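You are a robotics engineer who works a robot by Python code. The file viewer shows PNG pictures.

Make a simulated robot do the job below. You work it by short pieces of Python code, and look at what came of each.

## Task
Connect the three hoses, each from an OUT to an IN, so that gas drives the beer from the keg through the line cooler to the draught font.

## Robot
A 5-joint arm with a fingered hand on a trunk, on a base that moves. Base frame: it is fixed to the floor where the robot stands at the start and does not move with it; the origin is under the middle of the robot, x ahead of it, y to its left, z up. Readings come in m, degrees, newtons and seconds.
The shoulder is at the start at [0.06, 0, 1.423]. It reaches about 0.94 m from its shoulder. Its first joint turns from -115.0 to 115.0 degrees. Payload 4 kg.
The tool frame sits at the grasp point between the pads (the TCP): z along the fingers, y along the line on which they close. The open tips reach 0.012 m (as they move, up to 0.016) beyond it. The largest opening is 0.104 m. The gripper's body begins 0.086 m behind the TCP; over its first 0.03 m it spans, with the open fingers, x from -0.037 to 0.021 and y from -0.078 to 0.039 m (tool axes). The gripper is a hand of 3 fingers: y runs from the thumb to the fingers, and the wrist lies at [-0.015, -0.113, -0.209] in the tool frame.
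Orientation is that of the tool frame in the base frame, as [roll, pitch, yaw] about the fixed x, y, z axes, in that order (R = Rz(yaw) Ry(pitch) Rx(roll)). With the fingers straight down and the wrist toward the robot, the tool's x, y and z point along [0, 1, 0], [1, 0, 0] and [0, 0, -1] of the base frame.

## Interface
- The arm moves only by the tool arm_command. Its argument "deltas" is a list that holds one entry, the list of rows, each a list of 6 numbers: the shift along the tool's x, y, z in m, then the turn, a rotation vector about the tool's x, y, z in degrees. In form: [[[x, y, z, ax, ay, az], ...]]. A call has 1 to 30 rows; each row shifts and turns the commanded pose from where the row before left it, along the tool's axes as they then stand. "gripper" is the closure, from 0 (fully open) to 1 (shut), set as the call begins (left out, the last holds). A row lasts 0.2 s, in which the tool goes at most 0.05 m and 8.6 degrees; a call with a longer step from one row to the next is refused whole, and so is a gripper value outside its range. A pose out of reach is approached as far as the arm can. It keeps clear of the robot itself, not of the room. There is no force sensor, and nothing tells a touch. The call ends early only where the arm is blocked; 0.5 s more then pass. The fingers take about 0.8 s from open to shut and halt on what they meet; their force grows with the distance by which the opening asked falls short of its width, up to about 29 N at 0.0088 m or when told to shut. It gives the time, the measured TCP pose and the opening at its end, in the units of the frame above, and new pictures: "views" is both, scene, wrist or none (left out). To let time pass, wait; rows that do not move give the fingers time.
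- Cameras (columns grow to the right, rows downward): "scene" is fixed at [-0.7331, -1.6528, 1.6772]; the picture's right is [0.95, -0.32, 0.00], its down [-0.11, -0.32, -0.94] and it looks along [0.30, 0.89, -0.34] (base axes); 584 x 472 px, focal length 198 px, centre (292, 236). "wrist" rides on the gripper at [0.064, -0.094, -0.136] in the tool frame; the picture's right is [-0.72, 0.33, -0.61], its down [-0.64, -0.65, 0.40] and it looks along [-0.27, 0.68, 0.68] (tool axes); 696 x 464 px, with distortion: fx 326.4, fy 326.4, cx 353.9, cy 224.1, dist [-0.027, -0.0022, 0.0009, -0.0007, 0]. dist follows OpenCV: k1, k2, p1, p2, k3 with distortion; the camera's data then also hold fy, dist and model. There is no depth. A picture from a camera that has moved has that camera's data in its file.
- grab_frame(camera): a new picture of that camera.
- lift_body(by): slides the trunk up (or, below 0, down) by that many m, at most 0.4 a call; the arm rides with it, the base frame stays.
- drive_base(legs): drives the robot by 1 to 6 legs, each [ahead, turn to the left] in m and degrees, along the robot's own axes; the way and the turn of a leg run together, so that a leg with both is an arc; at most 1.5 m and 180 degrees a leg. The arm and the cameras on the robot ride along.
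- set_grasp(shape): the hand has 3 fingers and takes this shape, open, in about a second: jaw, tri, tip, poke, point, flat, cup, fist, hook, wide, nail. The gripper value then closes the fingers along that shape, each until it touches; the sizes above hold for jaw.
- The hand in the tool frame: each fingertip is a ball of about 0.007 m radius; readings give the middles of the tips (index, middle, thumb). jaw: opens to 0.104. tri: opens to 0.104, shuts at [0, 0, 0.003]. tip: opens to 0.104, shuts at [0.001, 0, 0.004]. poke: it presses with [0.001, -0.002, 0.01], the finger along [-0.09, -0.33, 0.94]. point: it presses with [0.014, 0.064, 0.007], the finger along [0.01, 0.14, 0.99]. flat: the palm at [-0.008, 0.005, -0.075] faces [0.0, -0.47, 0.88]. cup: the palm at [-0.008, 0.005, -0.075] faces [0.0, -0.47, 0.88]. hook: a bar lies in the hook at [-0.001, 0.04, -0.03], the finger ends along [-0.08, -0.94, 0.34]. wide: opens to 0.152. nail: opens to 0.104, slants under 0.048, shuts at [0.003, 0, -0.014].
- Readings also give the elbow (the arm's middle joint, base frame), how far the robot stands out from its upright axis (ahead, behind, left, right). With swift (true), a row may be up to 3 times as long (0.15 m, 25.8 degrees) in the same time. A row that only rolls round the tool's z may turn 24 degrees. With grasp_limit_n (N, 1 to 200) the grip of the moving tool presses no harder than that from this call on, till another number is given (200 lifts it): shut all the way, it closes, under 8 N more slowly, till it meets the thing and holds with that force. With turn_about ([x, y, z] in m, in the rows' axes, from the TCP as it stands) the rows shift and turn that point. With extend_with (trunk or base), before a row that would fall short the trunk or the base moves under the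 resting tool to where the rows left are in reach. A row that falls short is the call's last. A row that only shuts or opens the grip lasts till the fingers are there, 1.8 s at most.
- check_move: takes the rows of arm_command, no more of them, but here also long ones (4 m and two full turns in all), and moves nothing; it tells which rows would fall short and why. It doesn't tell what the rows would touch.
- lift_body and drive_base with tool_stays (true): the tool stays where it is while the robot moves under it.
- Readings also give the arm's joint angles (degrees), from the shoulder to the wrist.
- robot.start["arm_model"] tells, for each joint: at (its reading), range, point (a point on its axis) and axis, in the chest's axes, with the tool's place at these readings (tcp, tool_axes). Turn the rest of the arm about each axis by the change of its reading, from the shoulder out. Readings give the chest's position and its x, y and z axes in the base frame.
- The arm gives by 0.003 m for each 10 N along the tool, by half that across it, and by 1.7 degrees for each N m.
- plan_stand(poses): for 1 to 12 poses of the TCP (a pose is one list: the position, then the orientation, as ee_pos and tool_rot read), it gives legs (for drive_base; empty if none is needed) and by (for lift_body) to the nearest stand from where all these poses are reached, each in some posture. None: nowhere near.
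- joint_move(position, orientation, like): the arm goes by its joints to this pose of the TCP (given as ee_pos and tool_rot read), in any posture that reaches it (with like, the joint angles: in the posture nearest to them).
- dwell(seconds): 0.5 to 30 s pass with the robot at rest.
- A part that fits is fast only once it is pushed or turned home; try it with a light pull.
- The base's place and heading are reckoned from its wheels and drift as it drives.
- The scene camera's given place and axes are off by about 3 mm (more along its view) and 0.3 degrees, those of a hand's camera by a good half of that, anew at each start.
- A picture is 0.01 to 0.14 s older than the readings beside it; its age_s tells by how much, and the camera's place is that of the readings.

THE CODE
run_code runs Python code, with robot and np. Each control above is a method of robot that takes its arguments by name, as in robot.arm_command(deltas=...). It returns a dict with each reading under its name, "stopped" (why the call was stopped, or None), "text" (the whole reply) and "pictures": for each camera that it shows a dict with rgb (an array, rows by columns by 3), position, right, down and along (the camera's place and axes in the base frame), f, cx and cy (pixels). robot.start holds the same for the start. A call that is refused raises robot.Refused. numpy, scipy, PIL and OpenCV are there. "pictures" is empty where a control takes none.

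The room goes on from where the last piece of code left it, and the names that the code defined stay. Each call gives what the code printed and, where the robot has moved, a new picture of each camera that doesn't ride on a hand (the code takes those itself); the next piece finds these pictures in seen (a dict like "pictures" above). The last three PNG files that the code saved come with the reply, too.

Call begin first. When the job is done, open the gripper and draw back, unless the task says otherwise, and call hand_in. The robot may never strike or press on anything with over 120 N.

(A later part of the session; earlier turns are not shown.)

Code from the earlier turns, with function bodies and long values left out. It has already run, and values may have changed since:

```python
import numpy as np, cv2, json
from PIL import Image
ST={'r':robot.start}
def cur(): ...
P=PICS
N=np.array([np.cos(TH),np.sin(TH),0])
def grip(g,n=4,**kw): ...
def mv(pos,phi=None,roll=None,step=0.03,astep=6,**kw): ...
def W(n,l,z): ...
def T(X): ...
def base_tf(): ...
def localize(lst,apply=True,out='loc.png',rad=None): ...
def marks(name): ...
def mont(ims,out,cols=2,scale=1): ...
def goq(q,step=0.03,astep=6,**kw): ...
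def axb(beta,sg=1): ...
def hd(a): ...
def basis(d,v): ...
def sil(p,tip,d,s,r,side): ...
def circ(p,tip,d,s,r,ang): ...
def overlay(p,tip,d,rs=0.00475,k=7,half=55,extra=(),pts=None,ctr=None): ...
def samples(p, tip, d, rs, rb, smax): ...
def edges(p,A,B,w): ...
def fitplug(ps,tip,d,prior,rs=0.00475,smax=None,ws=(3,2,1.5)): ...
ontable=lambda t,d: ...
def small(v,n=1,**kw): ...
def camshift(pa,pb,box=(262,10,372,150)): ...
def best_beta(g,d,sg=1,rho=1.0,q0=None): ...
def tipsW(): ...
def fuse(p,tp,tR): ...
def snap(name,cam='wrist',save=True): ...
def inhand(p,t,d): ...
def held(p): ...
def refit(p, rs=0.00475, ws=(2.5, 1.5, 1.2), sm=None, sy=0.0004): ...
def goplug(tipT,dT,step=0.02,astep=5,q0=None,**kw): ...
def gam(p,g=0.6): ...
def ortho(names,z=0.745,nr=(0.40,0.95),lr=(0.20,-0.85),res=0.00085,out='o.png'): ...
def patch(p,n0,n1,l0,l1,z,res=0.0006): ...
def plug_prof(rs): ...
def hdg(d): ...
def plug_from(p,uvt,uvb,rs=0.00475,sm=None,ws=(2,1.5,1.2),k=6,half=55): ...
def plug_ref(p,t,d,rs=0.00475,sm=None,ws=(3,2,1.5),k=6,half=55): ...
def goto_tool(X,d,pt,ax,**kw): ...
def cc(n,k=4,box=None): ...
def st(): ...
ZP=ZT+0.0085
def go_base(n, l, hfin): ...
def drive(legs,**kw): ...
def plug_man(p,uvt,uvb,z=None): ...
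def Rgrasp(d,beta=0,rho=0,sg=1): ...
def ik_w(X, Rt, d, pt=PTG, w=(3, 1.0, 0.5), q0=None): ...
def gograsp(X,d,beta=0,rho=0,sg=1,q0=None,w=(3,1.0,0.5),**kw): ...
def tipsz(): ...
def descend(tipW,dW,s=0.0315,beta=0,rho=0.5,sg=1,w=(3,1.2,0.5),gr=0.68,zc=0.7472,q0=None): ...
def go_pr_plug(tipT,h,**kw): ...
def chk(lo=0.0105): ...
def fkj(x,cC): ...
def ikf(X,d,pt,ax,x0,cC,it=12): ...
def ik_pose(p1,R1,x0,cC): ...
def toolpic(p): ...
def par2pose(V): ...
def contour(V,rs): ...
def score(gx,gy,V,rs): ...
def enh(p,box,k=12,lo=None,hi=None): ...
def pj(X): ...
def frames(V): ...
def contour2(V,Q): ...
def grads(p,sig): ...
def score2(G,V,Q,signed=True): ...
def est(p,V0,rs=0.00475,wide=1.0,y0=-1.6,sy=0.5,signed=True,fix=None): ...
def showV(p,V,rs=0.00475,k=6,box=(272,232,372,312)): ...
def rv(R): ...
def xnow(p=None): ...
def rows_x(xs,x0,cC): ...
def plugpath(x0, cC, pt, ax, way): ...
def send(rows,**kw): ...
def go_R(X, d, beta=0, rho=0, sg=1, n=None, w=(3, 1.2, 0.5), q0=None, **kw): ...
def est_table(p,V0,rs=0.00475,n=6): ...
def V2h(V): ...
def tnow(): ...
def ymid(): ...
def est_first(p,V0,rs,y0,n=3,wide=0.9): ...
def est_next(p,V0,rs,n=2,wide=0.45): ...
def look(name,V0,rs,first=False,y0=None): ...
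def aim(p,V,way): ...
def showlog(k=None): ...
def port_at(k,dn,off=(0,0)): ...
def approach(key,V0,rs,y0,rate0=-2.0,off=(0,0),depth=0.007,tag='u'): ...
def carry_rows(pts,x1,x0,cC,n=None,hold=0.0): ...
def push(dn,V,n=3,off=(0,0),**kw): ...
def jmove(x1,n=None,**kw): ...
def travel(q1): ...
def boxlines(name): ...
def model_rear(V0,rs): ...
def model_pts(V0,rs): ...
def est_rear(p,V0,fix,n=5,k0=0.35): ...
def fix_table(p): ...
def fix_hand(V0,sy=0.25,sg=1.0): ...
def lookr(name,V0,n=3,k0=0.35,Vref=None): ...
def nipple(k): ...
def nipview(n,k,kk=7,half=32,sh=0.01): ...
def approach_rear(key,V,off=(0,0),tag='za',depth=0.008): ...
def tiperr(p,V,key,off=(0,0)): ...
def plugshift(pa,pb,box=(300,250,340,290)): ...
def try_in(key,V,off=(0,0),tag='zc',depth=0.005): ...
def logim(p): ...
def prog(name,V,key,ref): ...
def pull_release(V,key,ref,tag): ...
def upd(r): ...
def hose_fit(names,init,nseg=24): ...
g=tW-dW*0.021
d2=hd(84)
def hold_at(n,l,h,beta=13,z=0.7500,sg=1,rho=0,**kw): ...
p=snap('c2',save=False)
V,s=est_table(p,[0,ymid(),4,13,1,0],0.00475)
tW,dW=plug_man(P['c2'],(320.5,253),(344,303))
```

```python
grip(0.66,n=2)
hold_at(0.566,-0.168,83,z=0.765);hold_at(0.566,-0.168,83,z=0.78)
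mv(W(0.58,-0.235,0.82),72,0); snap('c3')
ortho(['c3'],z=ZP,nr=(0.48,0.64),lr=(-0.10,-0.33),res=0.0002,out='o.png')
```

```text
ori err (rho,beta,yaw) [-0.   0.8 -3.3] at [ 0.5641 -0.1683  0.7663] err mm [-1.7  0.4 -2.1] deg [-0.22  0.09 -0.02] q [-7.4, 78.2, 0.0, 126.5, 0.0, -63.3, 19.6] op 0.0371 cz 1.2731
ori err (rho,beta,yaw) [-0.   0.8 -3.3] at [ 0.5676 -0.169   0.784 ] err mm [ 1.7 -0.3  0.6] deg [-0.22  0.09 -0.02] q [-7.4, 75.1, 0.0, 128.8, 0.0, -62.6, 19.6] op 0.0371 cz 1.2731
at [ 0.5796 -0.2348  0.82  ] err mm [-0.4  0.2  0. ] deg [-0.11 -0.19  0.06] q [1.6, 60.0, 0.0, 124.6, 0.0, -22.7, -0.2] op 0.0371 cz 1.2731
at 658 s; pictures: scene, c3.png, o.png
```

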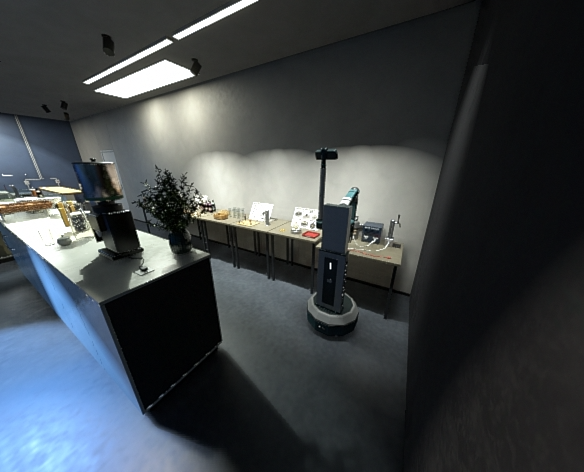

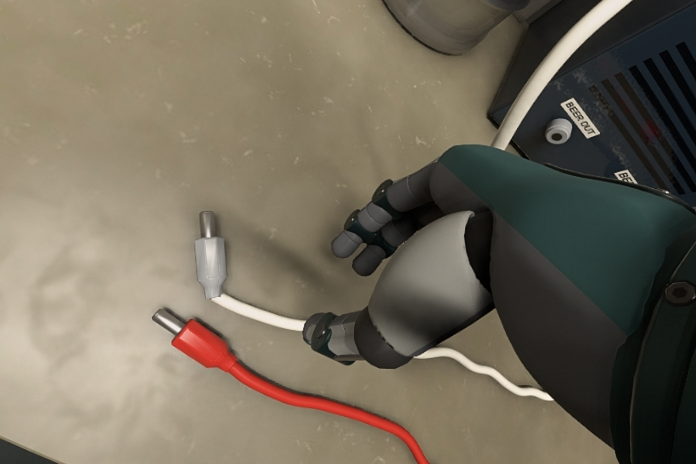

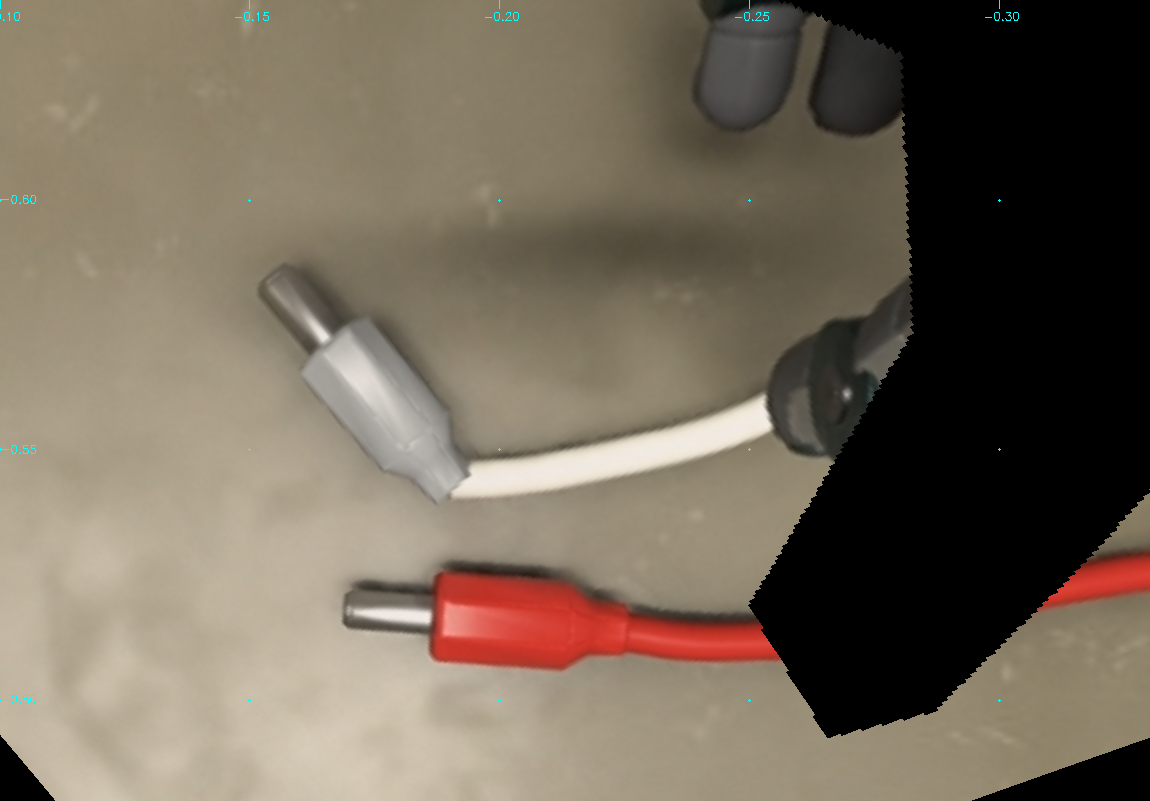

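```python
hold_at(0.555,-0.237,90,beta=0,z=0.78,gripper=0.72)
hold_at(0.555,-0.237,90,beta=0,z=0.757);print(tipsz())
hold_at(0.555,-0.237,90,beta=0,z=0.7495);print(tipsz())
hold_at(0.575,-0.232,90,beta=0,z=0.7495)
hold_at(0.592,-0.218,92,beta=0,z=0.7495);print(tipsz())
snap('c4')
hold_at(0.585,-0.218,92,beta=0,z=0.752);hold_at(0.585,-0.218,92,beta=0,z=0.78)
mv(W(0.58,-0.235,0.82),72,0); snap('c5',save=False)
ortho(['c5'],z=ZP,nr=(0.48,0.64),lr=(-0.10,-0.33),res=0.0002,out='o.png')
```

```text
ori err (rho,beta,yaw) [ 0.   0.8 -2.9] at [ 0.5547 -0.2372  0.7831] err mm [-0.3 -0.3 -0.4] deg [-0.02  0.22  0.01] q [2.0, 74.0, 0.0, 130.4, 0.0, -61.2, -1.3] op 0.0306 cz 1.2731
ori err (rho,beta,yaw) [ 0.   0.8 -2.9] at [ 0.5549 -0.2361  0.7593] err mm [-0.1  0.8 -1.2] deg [ 0.05 -0.19 -0.09] q [1.9, 78.2, 0.0, 127.0, 0.0, -62.3, -1.1] op 0.0306 cz 1.2731
[0.755  0.7556 0.7557]
ori err (rho,beta,yaw) [ 0.   0.8 -2.9] at [ 0.5537 -0.237   0.7547] err mm [-1.3 -0.   1.7] deg [ 0.06 -0.19 -0.08] q [2.0, 79.2, 0.0, 125.9, 0.0, -62.3, -1.1] op 0.0306 cz 1.2731
[0.7504 0.751  0.7511]
ori err (rho,beta,yaw) [ 0.   0.6 -2.2] at [ 0.5764 -0.2307  0.7521] err mm [ 1.4  1.2 -0.9] deg [-0.12  0.21 -0.02] q [1.0, 78.1, 0.0, 123.1, 0.0, -58.0, -0.9] op 0.031 cz 1.2731
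ori err (rho,beta,yaw) [ 0.   0.5 -2. ] at [ 0.5911 -0.217   0.7525] err mm [-0.9  1.  -0.5] deg [-0.09  0.21 -0.23] q [-1.1, 77.5, 0.0, 121.2, 0.0, -55.4, -0.8] op 0.0311 cz 1.2731
[0.7481 0.7486 0.7491]
ori err (rho,beta,yaw) [ 0.   0.5 -2. ] at [ 0.5865 -0.219   0.7545] err mm [ 1.5 -1.1 -1. ] deg [-0.38 -0.09  0.3 ] q [-1.1, 77.3, 0.0, 122.4, 0.0, -56.7, -1.4] op 0.0311 cz 1.2731
ori err (rho,beta,yaw) [ 0.   0.5 -2. ] !! SHORT: ["out of reach, approached as far as the arm can: row 4 (row 4: the arm can't take that pose from this posture; short by 0.006 m and 1.0 degrees)"]
at [ 0.5858 -0.2182  0.77  ] err mm [  0.8  -0.3 -13.5] deg [-0.08 -0.09  0.1 ] q [-1.2, 74.7, 0.0, 124.7, 0.0, -56.5, -1.0] op 0.0311 cz 1.2731
at [ 0.5781 -0.2359  0.8203] err mm [-1.9 -0.9  0.3] deg [ 0.09 -0.11 -0.33] q [1.6, 59.7, 0.0, 124.9, 0.0, -22.6, 0.3] op 0.0311 cz 1.2731
at 669 s; pictures: scene, c4.png, o.png
```

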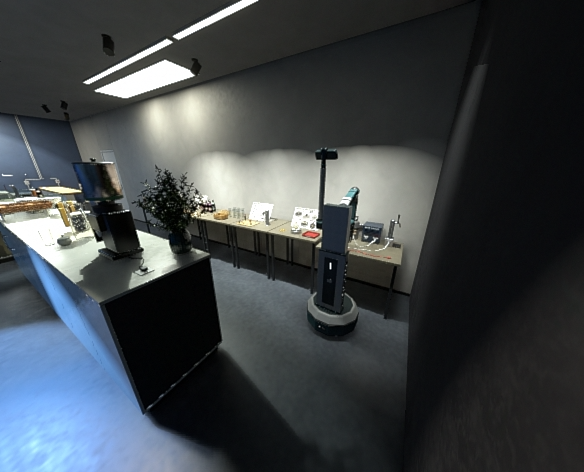

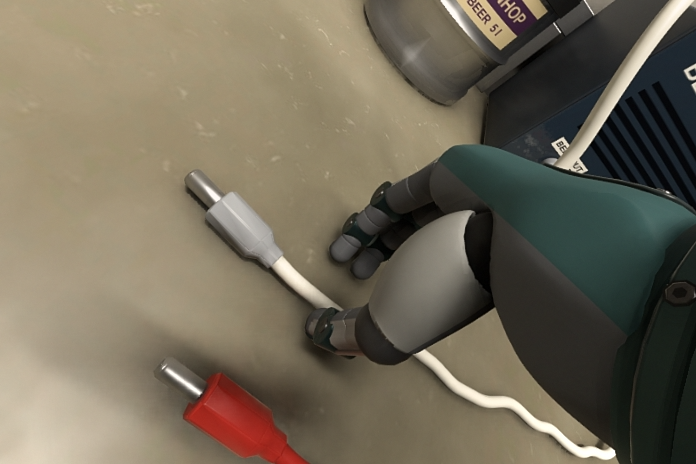

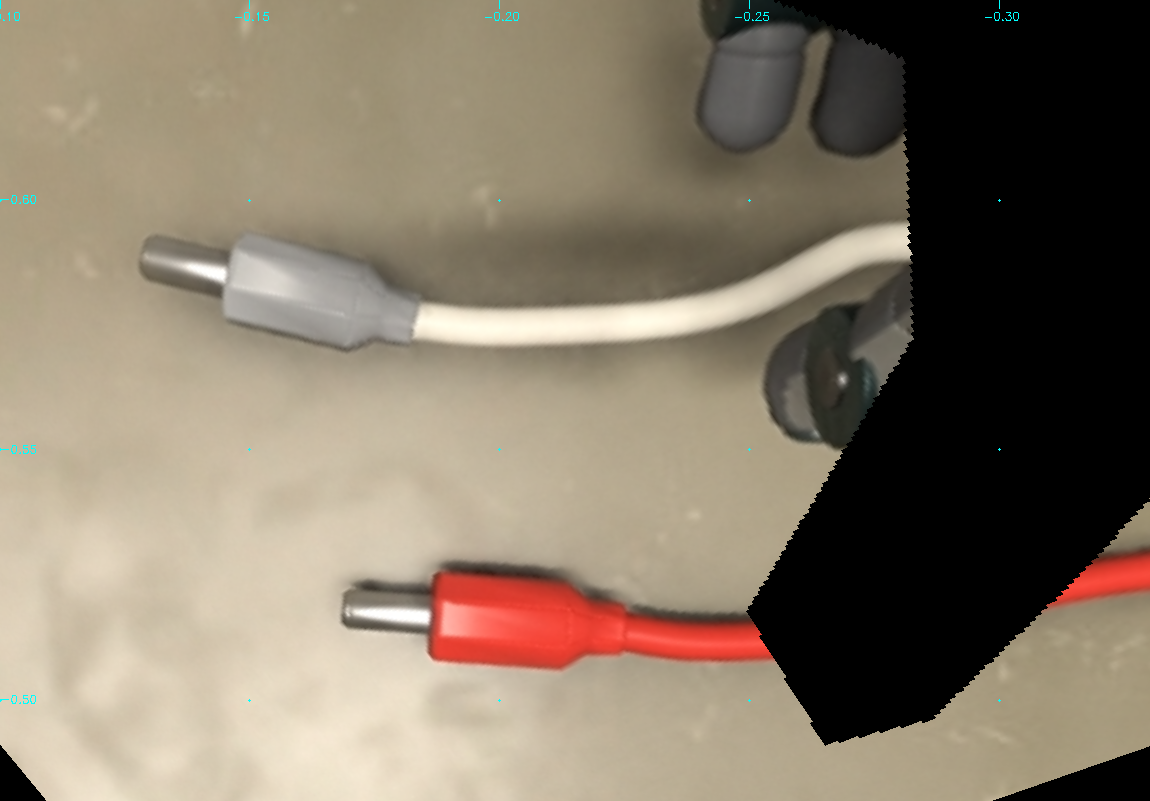

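```python
tW=W(0.5888,-0.1287,ZP);dW=hd(77.2)
g=tW-dW*0.0325; d2=hd(80)
descend(g+d2*0.0325,d2,s=0.0325,beta=14,rho=0,sg=1,gr=0.72,zc=0.7500,q0=[-12,80,0,110,0,-45,0])
p=snap('c6',save=False)
V,s=est_table(p,[0,ymid(),4,14,3,0],0.00475);print(np.round(V,1),s,ymid())
mont([p['rgb'],showV(p,V)[:464]],'m.png')
```

```text
ori err (rho,beta,yaw) [-0.   0.3 -1.3] at [ 0.5824 -0.161   0.7829] err mm [ 0.9  0.2 -0.5] deg [-0.11  0.04 -0.04] q [-8.1, 74.6, 0.0, 126.8, 0.0, -60.5, 21.9] op 0.0311 cz 1.2731
ori err (rho,beta,yaw) [-0.   0.3 -1.3] at [ 0.5827 -0.161   0.7588] err mm [ 1.3  0.2 -0.6] deg [-0.13 -0.06  0.15] q [-8.2, 78.8, 0.0, 123.1, 0.0, -61.1, 22.0] op 0.0311 cz 1.2731
[0.7568 0.753  0.7555]
ori err (rho,beta,yaw) [-0.   0.3 -1.3] at [ 0.5805 -0.1609  0.7557] err mm [-1.   0.3  2.3] deg [-0.15 -0.15  0.22] q [-8.2, 79.8, 0.0, 122.5, 0.0, -61.5, 21.9] op 0.0313 cz 1.2731
[0.7538 0.7499 0.7523]
along [0.024  0.0413 0.0315] across [ 0.0214  0.0202 -0.0244]
[ 0.6 -0.9  5.6 14.2  2.1 -2.1] 27.662327056360954 -0.7749999999999997
at 673 s; pictures: scene, m.png
```

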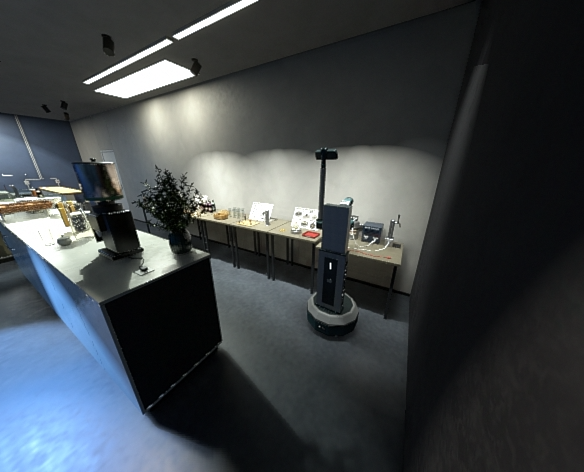

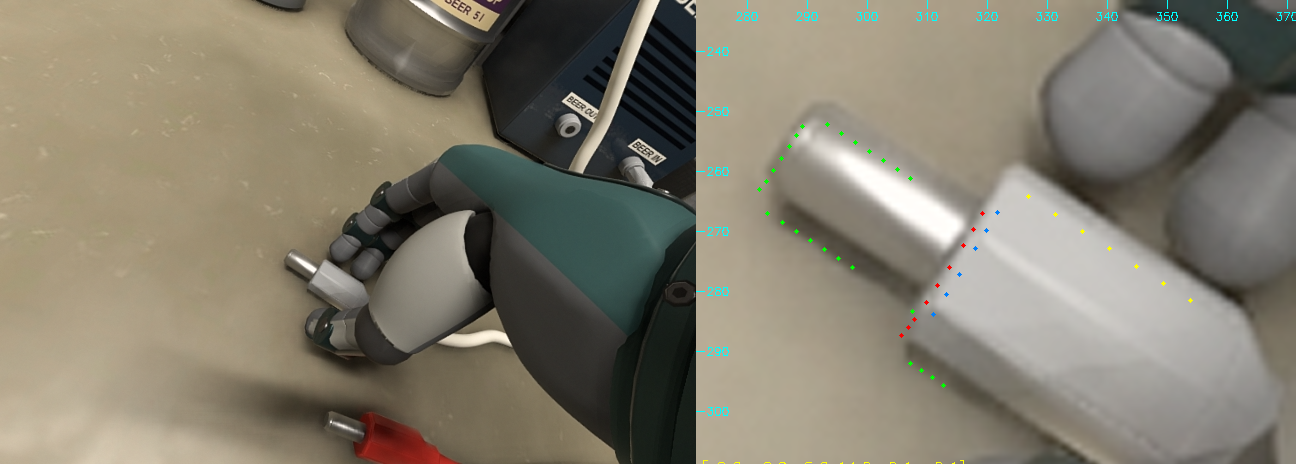

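```python
small((0.0012,0,-0.0014),1);print(tipsz())
grip(1.0,n=5,grasp_limit_n=7);st()
grip(1.0,n=2,grasp_limit_n=14);st();print(tipsz())
p=snap('c7',save=False)
V,s=est_table(p,[0.6,ymid(),4.5,14,0,0],0.00475);print(np.round(V,1),s,ymid())
mont([p['rgb'],showV(p,V)[:464]],'m.png')
```

```text
[0.7503 0.7477 0.749 ]
t 675.4 op 0.0147 [[0.008, 0.0138, 0.004], [-0.0074, 0.0137, 0.0029], [-0.0003, -0.0163, 0.004]]
t 676.1 op 0.0148 [[0.0084, 0.0119, 0.0038], [-0.0088, 0.0132, 0.0027], [-0.0001, -0.0142, 0.0021]]
[0.7515 0.7484 0.751 ]
[ 0.8 -1.1  3.7 14.2 -2.   7.4] 29.36479296750124 -0.8250000000000002
at 676 s; pictures: scene, m.png
```

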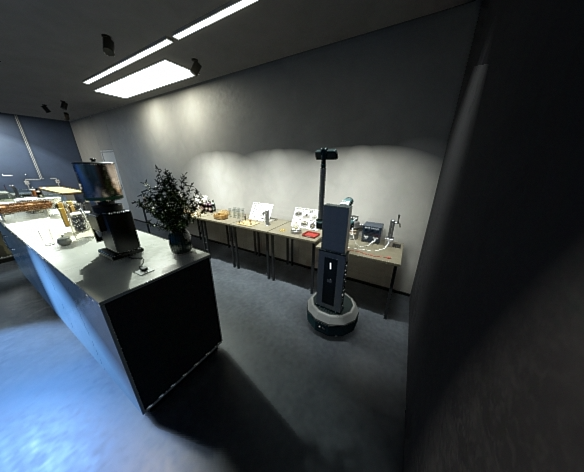

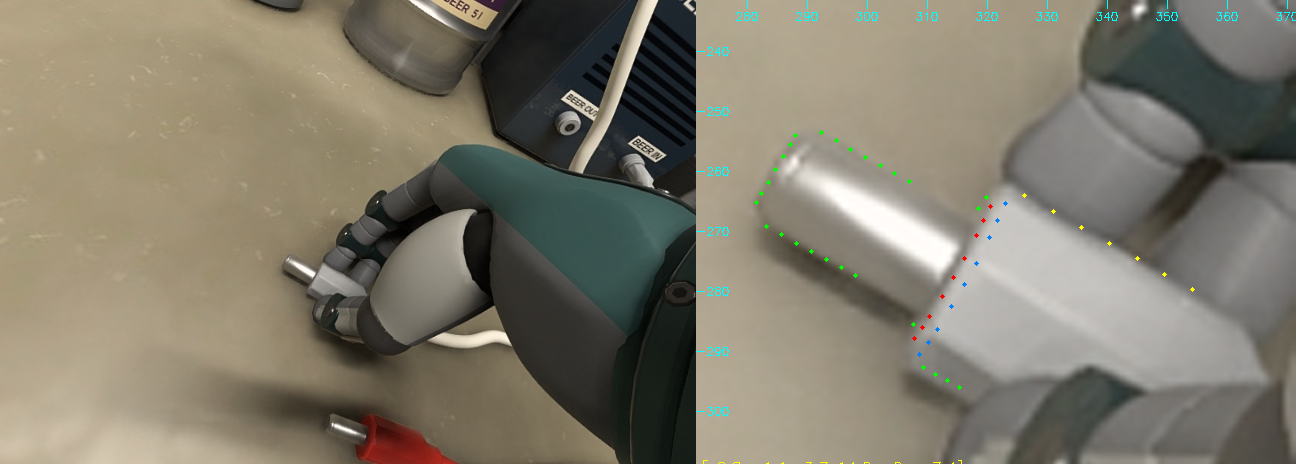

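```python
VT=V.copy();y0=ymid()
x0,cC=xnow(p);x1,e=ikf(port_at('CO',-0.025),N,*V2h(VT),[20,70,85,15,100],cC);print(x1,e)
rows=carry_rows([W(0.582,-0.165,0.785),W(0.585,-0.30,0.815),W(0.63,-0.385,0.83),W(0.74,-0.385,0.825)],x1,x0,cC,hold=0.1);print(len(rows))
send(rows,gripper=1.0,grasp_limit_n=18)
p,V,s=look('d1',VT,0.00475,True,y0-0.3)
p,V2,s=look('d2',V,0.00475)
showlog(2);Image.fromarray(p['rgb']).save('c.png');st()
```

```text
[16.2336 74.7492 76.6351 18.0889 81.7787] 3.3486219073820346e-09
17
d1 t 680.0 V [ 0.4 -1.1  5.3 11.7 -1.8 -2.4] s 38 tip [ 0.8249 -0.3747  0.797 ] dir [ 0.999 -0.028  0.023] op 0.0133
d2 t 680.0 V [ 0.4 -1.1  5.2 11.9 -1.8 -1.9] s 43 tip [ 0.8249 -0.3747  0.797 ] dir [ 0.999 -0.026  0.022] op 0.0133
t 680.0 op 0.0133 [[0.0084, 0.0116, 0.0038], [-0.0094, 0.011, 0.0029], [-0.0001, -0.0142, 0.0021]]
at 680 s; pictures: scene, log.png, c.png
```

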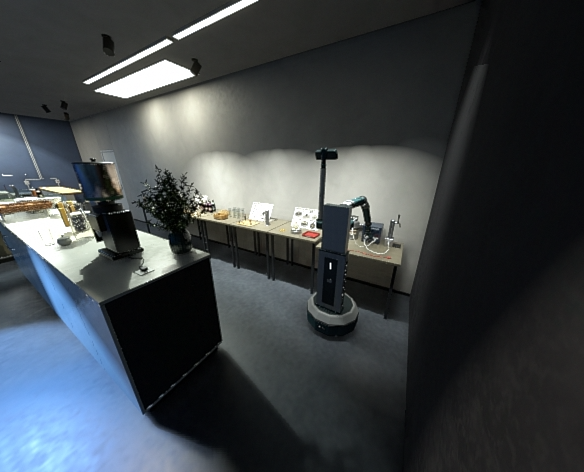

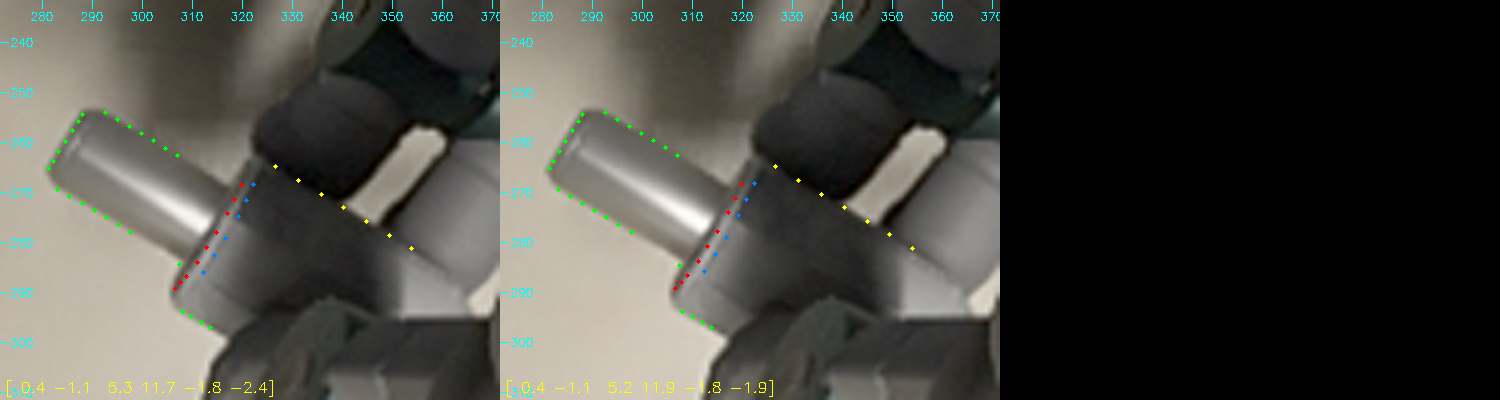

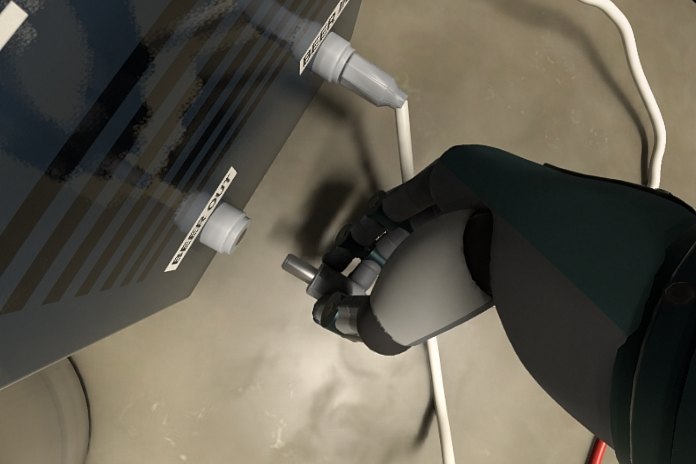

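```python
grip(1.0,n=1)
p,V,s=look('d3',V2,0.00475)
aim(p,V,[(port_at('CO',-0.011),N,3)])
p,V,s=look('d4',V,0.00475)
print(tiperr(p,V,'CO'),'cam',T(p['position']))
mont([showV(p,V),nipview('d4','CO',kk=7,half=34,sh=0.0)],'m.png')
```

```text
d3 t 680.4 V [ 0.  -1.2  5.4 12.3 -2.2 -1.6] s 39 tip [ 0.8245 -0.3757  0.7967] dir [ 1.    -0.018  0.021] op 0.0146
d4 t 681.3 V [ 0.2 -1.2  5.7 11.3 -1.8 -2.5] s 37 tip [ 0.8399 -0.3736  0.8024] dir [ 1.    -0.011  0.011] op 0.0138
[-10.1428   1.5528   1.1922] cam [ 0.8429 -0.3843  0.981 ]
Traceback (most recent call last):
  File "code123", line 6, in <module>
    mont([showV(p,V),nipview('d4','CO',kk=7,half=34,sh=0.0)],'m.png')
    ~~~~^^^^^^^^^^^^^^^^^^^^^^^^^^^^^^^^^^^^^^^^^^^^^^^^^^^^^^^^^^^^^
  File "code19", line 32, in mont
    M=np.concatenate([np.concatenate(ims[i:i+cols],1) for i in range(0,len(ims),cols)],0)
                      ~~~~~~~~~~~~~~^^^^^^^^^^^^^^^^^
ValueError: all the input array dimensions except for the concatenation axis must match exactly, but along dimension 0, the array at index 0 has size 480 and the array at index 1 has size 476
at 681 s; pictures: scene
```

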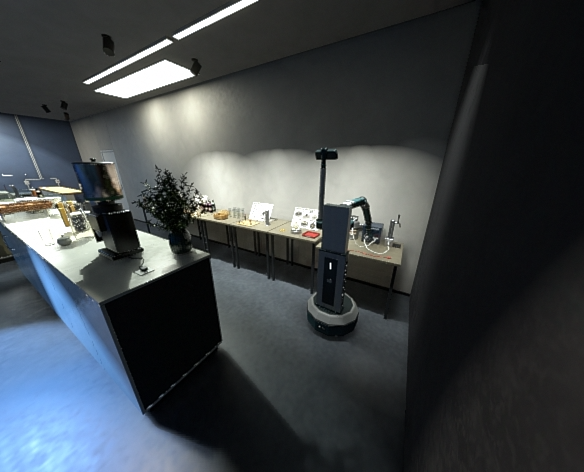

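```python
mont([showV(p,V)[:476],nipview('d4','CO',kk=7,half=34,sh=0.0)],'m.png');Image.fromarray(p['rgb']).save('c.png')
```

```text
at 681 s; pictures: m.png, c.png
```

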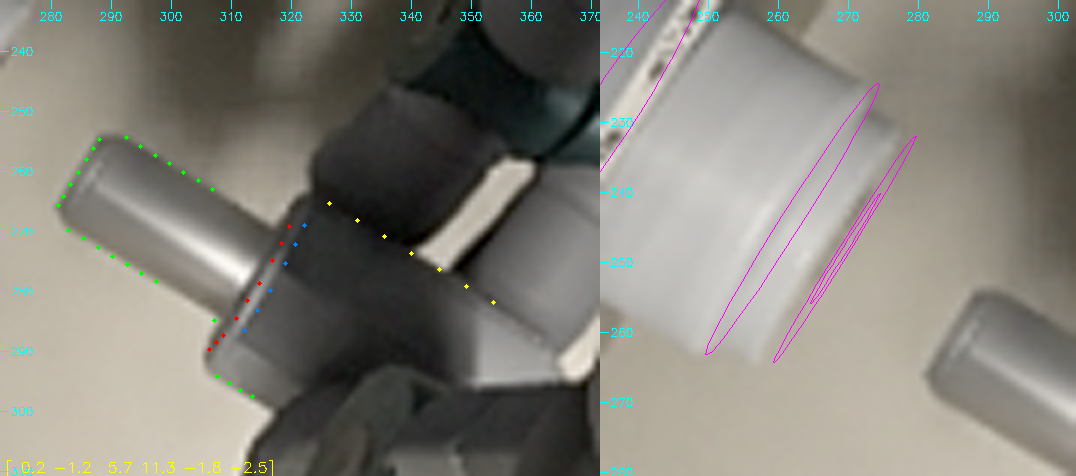

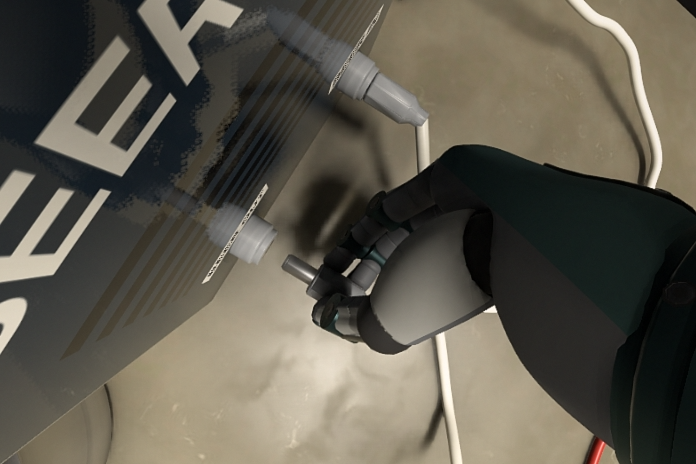

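```python
V=np.array([0.2,-1.15,5.4,11.8,-1.9,-2])
try_in('CO',V,(0,0),'de',depth=0.0055)
mont([cc('de'+s_,k=5,box=(250,215,370,315)) for s_ in '0123'],'m1.png')
```

```text
start [-10.2   1.5   1.2]
at -7 [-7.3 -1.   1.6]
at -3 [-2.4  0.4 -0.5]
end [ 6.3  0.5 -0.9] plug shift px [0.25 0.25] since start [0. 0.]
t 683.6 op 0.0135 [[0.0088, 0.0117, 0.0036], [-0.0094, 0.011, 0.0029], [0.0, -0.015, 0.0026]]
at 684 s; pictures: scene, m1.png
```

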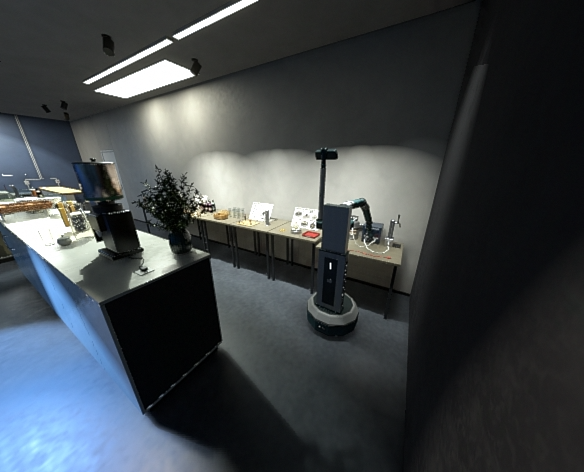

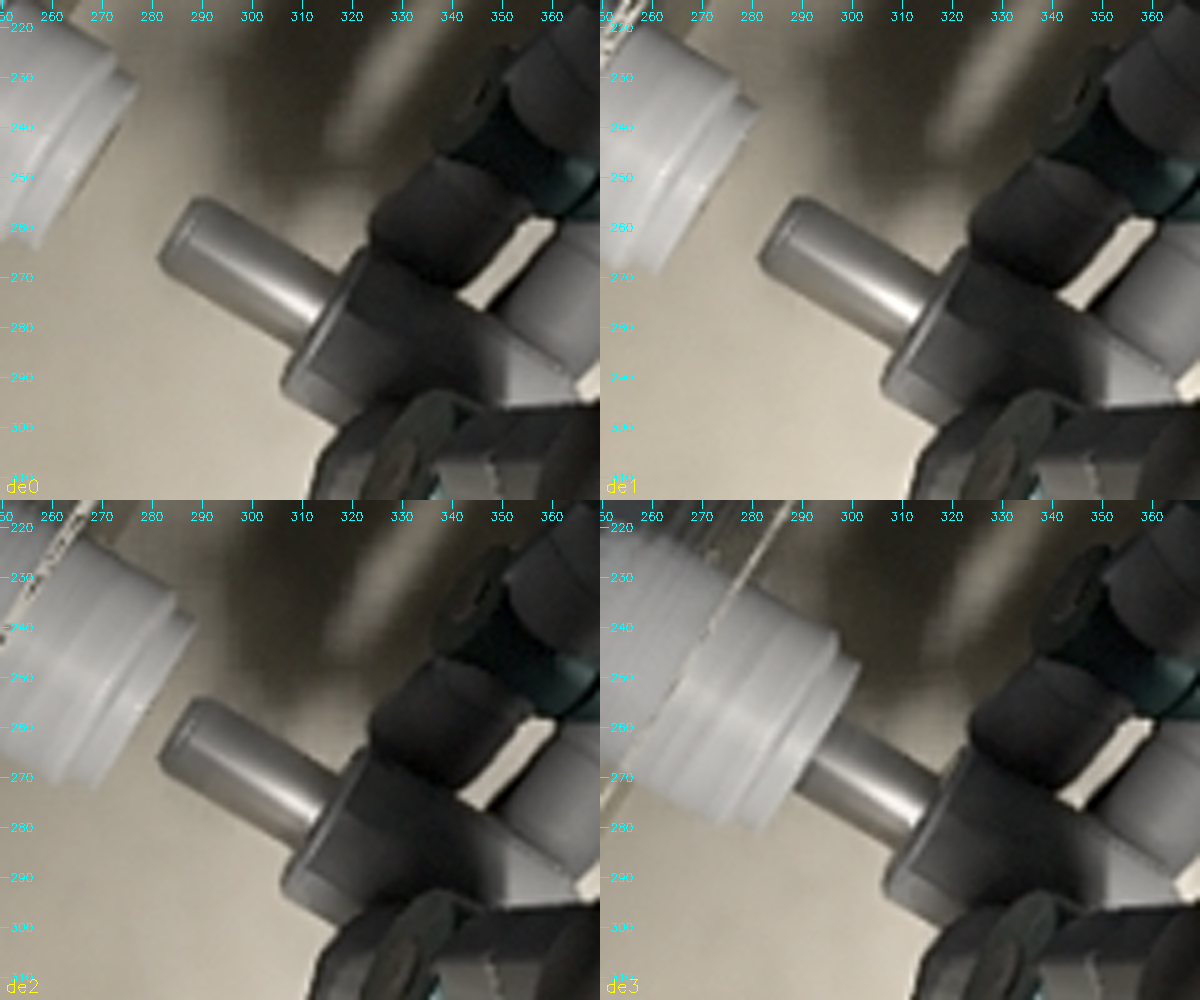

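```python
push(0.005,V,2)
p=snap('df1');print(tiperr(p,V,'CO'),'cam',T(p['position']),plugshift(P['de0'],p));st()
mont([cc('df1',k=5,box=(250,215,370,315))],'m1.png',cols=1)
```

```text
[ 8.1935 -0.2617 -0.6795] cam [ 0.8628 -0.3866  0.9791] [0.   0.75]
t 684.4 op 0.0133 [[0.0098, 0.0119, 0.0042], [-0.0094, 0.013, 0.0033], [-0.0013, -0.0152, 0.0025]]
at 684 s; pictures: scene, df1.png, m1.png
```

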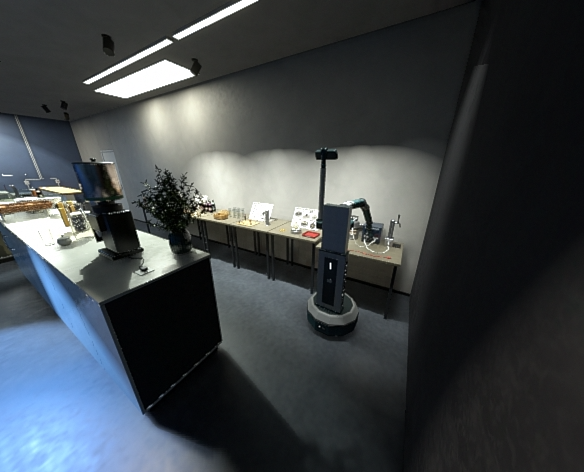

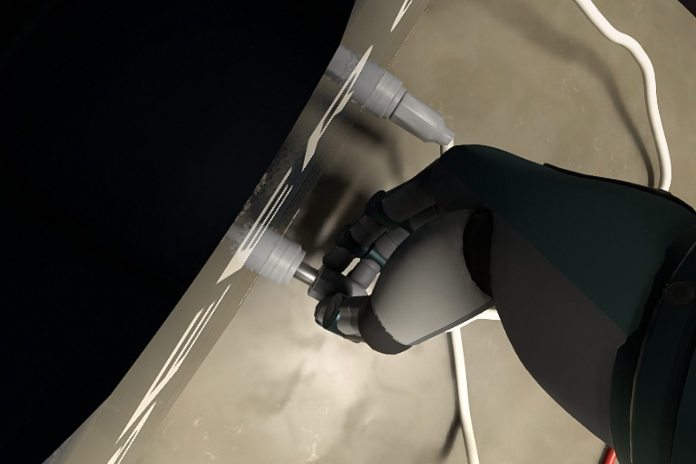

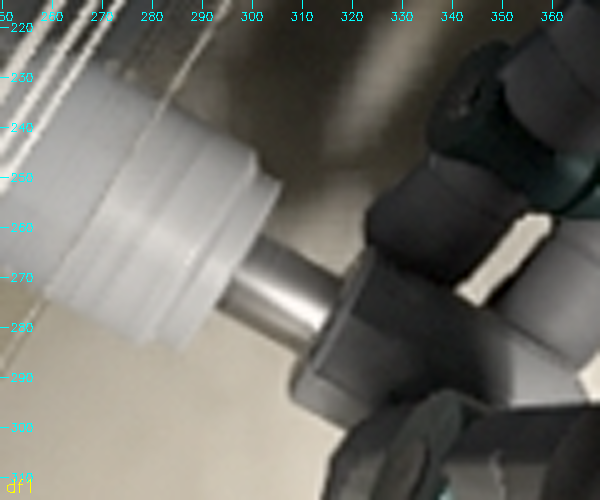

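```python
def prog2(name,V,key,ref='de0'):
    p=snap(name,save=False);print(name,np.round(tiperr(p,V,key),1),'cam',T(p['position']),'shift',plugshift(P[ref],p),'op',ST['r']['opening']);return p
push(0.006,V,2,gripper=1.0,grasp_limit_n=200)
p=prog2('df2',V,'CO')
mont([p['rgb'],cv2.resize(cc('df2',k=5,box=(250,215,370,315)),(557,464))],'m1.png',cols=2)
```

```text
df2 [12.  -0.5 -1.5] cam [ 0.8674 -0.3873  0.9782] shift [-1.  0.] op 0.0097
at 685 s; pictures: scene, m1.png
```

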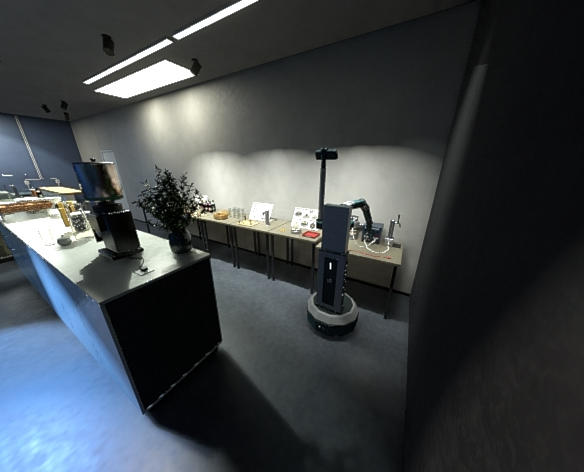

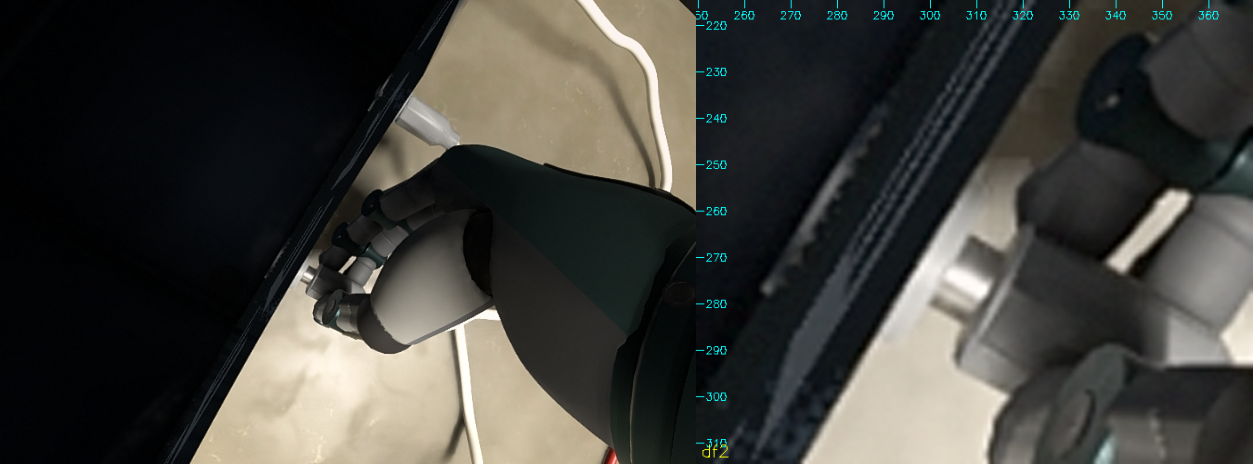

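```python
push(0.007,V,2)
p=prog2('df3',V,'CO')
mont([p['rgb'],cv2.resize(cc('df3',k=5,box=(250,215,370,315)),(557,464))],'m1.png',cols=2)
```

```text
df3 [17.7 -1.1 -1.8] cam [ 0.8735 -0.3882  0.9779] shift [12.  9.] op 0.0091
at 686 s; pictures: scene, m1.png
```

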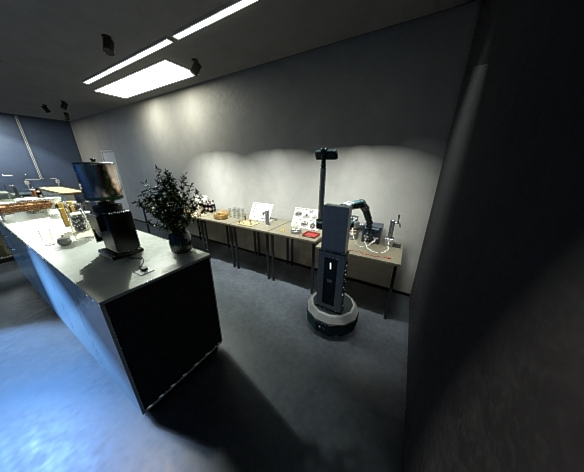

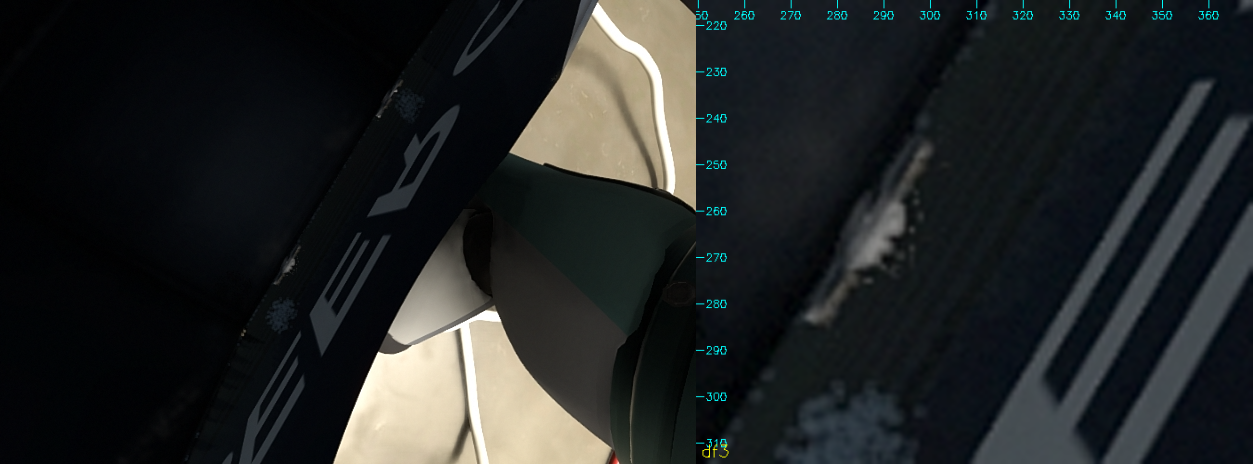

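```python
push(0.005,V,2)
p=prog2('df4',V,'CO')
Image.fromarray(p['rgb']).save('c.png')
```

```text
df4 [20.7 -0.7 -2.3] cam [ 0.8769 -0.3877  0.9774] shift [-12. -12.] op 0.0096
at 687 s; pictures: scene, c.png
```

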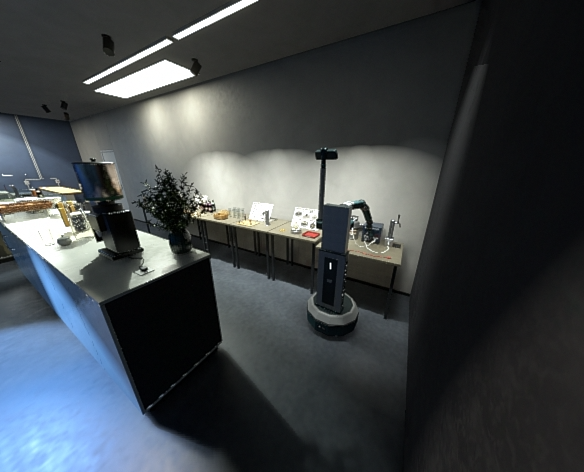

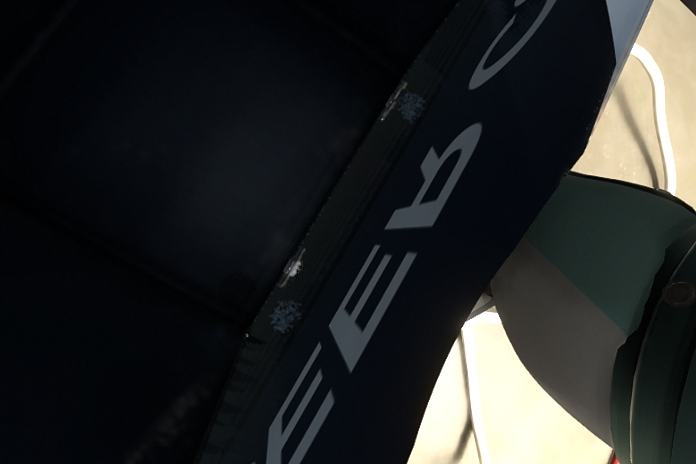

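```python
push(0.002,V,1);p=prog2('df5',V,'CO')
push(-0.009,V,2);p=prog2('df6',V,'CO')
push(-0.006,V,2,gripper=1.0,grasp_limit_n=6);p=prog2('df7',V,'CO')
grip(0.66,n=3)
pp,R=cur();mv(pp-R[:,2]*0.04-N*0.022,step=0.015)
p=snap('df8')
```

```text
df5 [21.4 -0.6 -1.9] cam [ 0.8778 -0.3877  0.9778] shift [-12. -12.] op 0.0097
df6 [20.3 -0.6 -0.6] cam [ 0.8752 -0.3871  0.9791] shift [-12. -12.] op 0.0096
df7 [18.7 -1.1  0.2] cam [ 0.8725 -0.3872  0.9799] shift [-12. -12.] op 0.0107
at [ 0.8013 -0.4017  0.8372] err mm [-1.9 -1.4 -0.2] deg [-0.19 -0.26  0.22] q [18.0, 72.2, 0.0, 73.7, 0.0, 25.3, 81.0] op 0.0341 cz 1.2738
at 692 s; pictures: scene, df8.png
```

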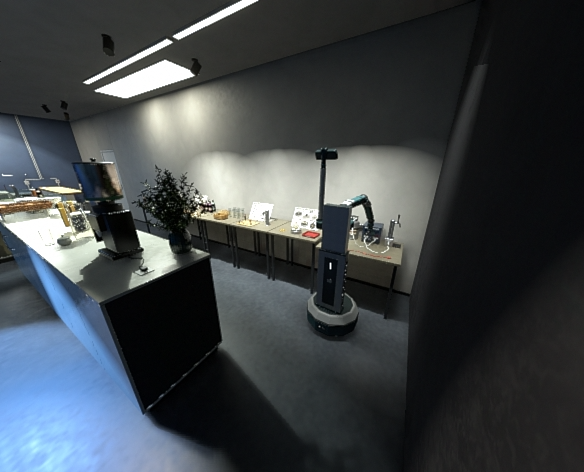

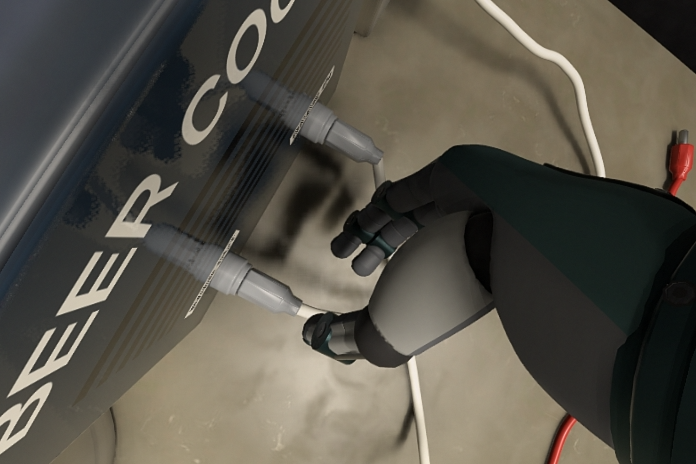

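```python
mont([cc('df8',k=7,box=(205,235,315,325)),cc('df8',k=7,box=(290,90,400,180))],'m1.png',cols=2)
mont([overlay(gam(p,.7),port_at(k,0.018),N,k=7,half=45) for k in ['CO','CI']],'m2.png',cols=2)
```

```text
at 692 s; pictures: m1.png, m2.png
```

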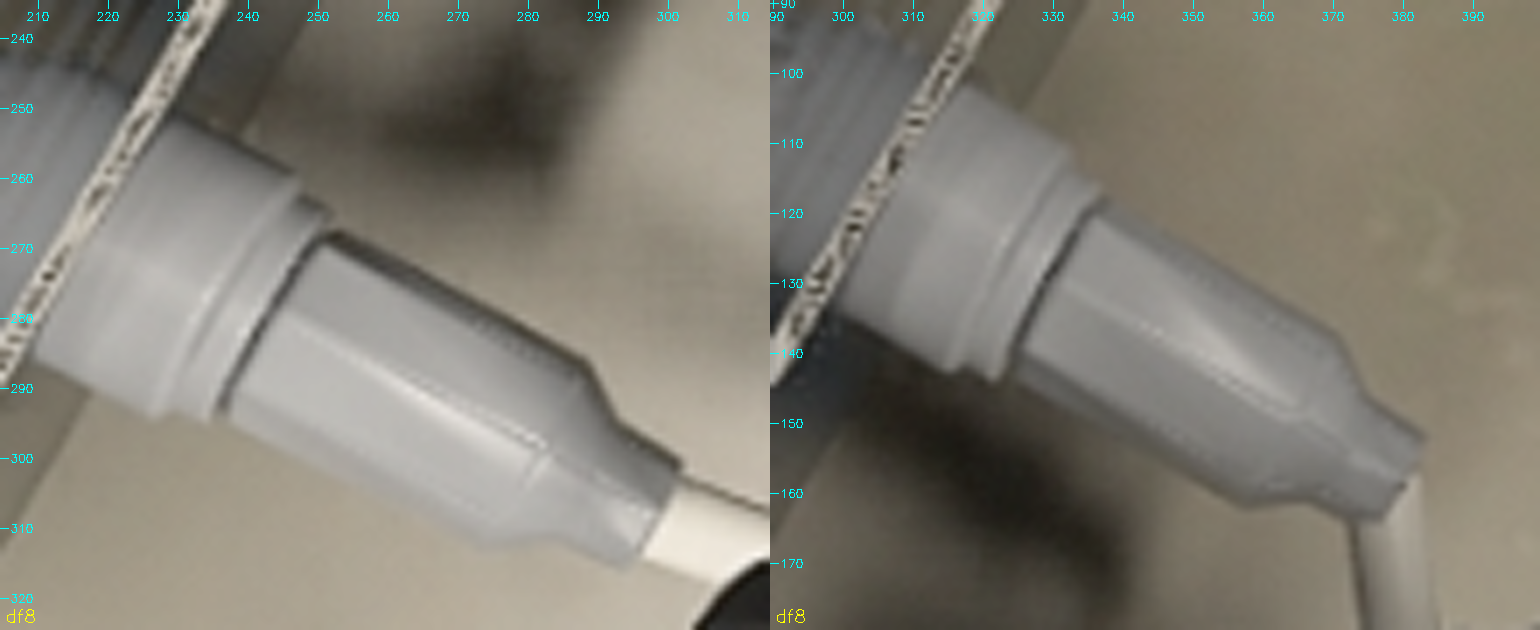

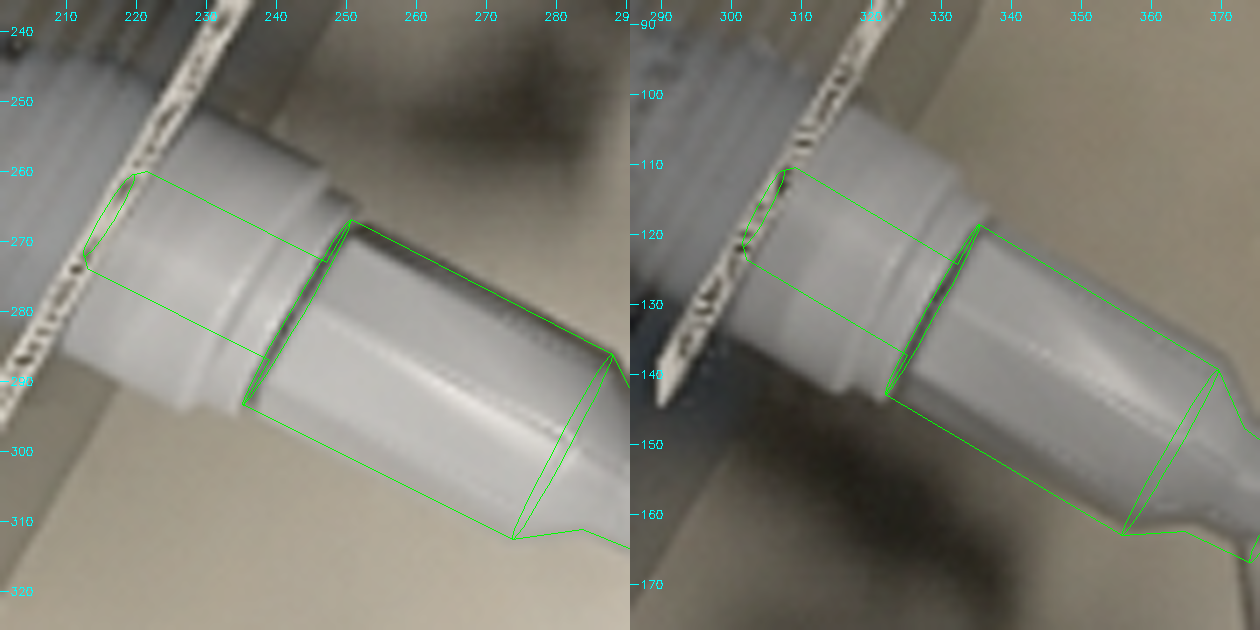

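```python
mv(W(0.74,-0.41,0.90),72,60)
mv(W(0.60,-0.50,0.93),80,10); snap('e1',save=False)
mv(W(0.56,-0.36,0.93),80,0); snap('e2',save=False)
mv(W(0.53,-0.25,0.84),72,0); snap('e3')
ortho(['e1','e2'],z=0.746,nr=(0.42,0.90),lr=(0.05,-0.80),res=0.0007,out='o.png')
ortho(['e3'],z=ZP,nr=(0.46,0.58),lr=(-0.13,-0.30),res=0.0002,out='o2.png')
```

```text
at [ 0.7416 -0.4105  0.9006] err mm [ 1.6 -0.5  0.6] deg [ 0.07  0.33 -0.02] q [21.2, 56.0, 0.0, 99.1, 0.0, 7.2, 59.8] op 0.0341 cz 1.2738
at [ 0.5992 -0.4985  0.9289] err mm [-0.8  1.5 -1.1] deg [-0.07 -0.16 -0.  ] q [36.0, 47.6, 0.0, 107.8, 0.0, 14.3, 10.0] op 0.0341 cz 1.2738
at [ 0.5602 -0.3616  0.9316] err mm [ 0.2 -1.6  1.6] deg [-0.   -0.   -0.23] q [21.7, 40.2, 0.0, 127.3, 0.0, 2.5, -0.1] op 0.0341 cz 1.2738
at [ 0.5299 -0.2473  0.8396] err mm [-0.1  2.7 -0.4] deg [0.12 0.29 0.18] q [4.4, 56.4, 0.0, 134.2, 0.0, -28.3, 0.0] op 0.0341 cz 1.2735
at 700 s; pictures: scene, e3.png, o.png, o2.png
```

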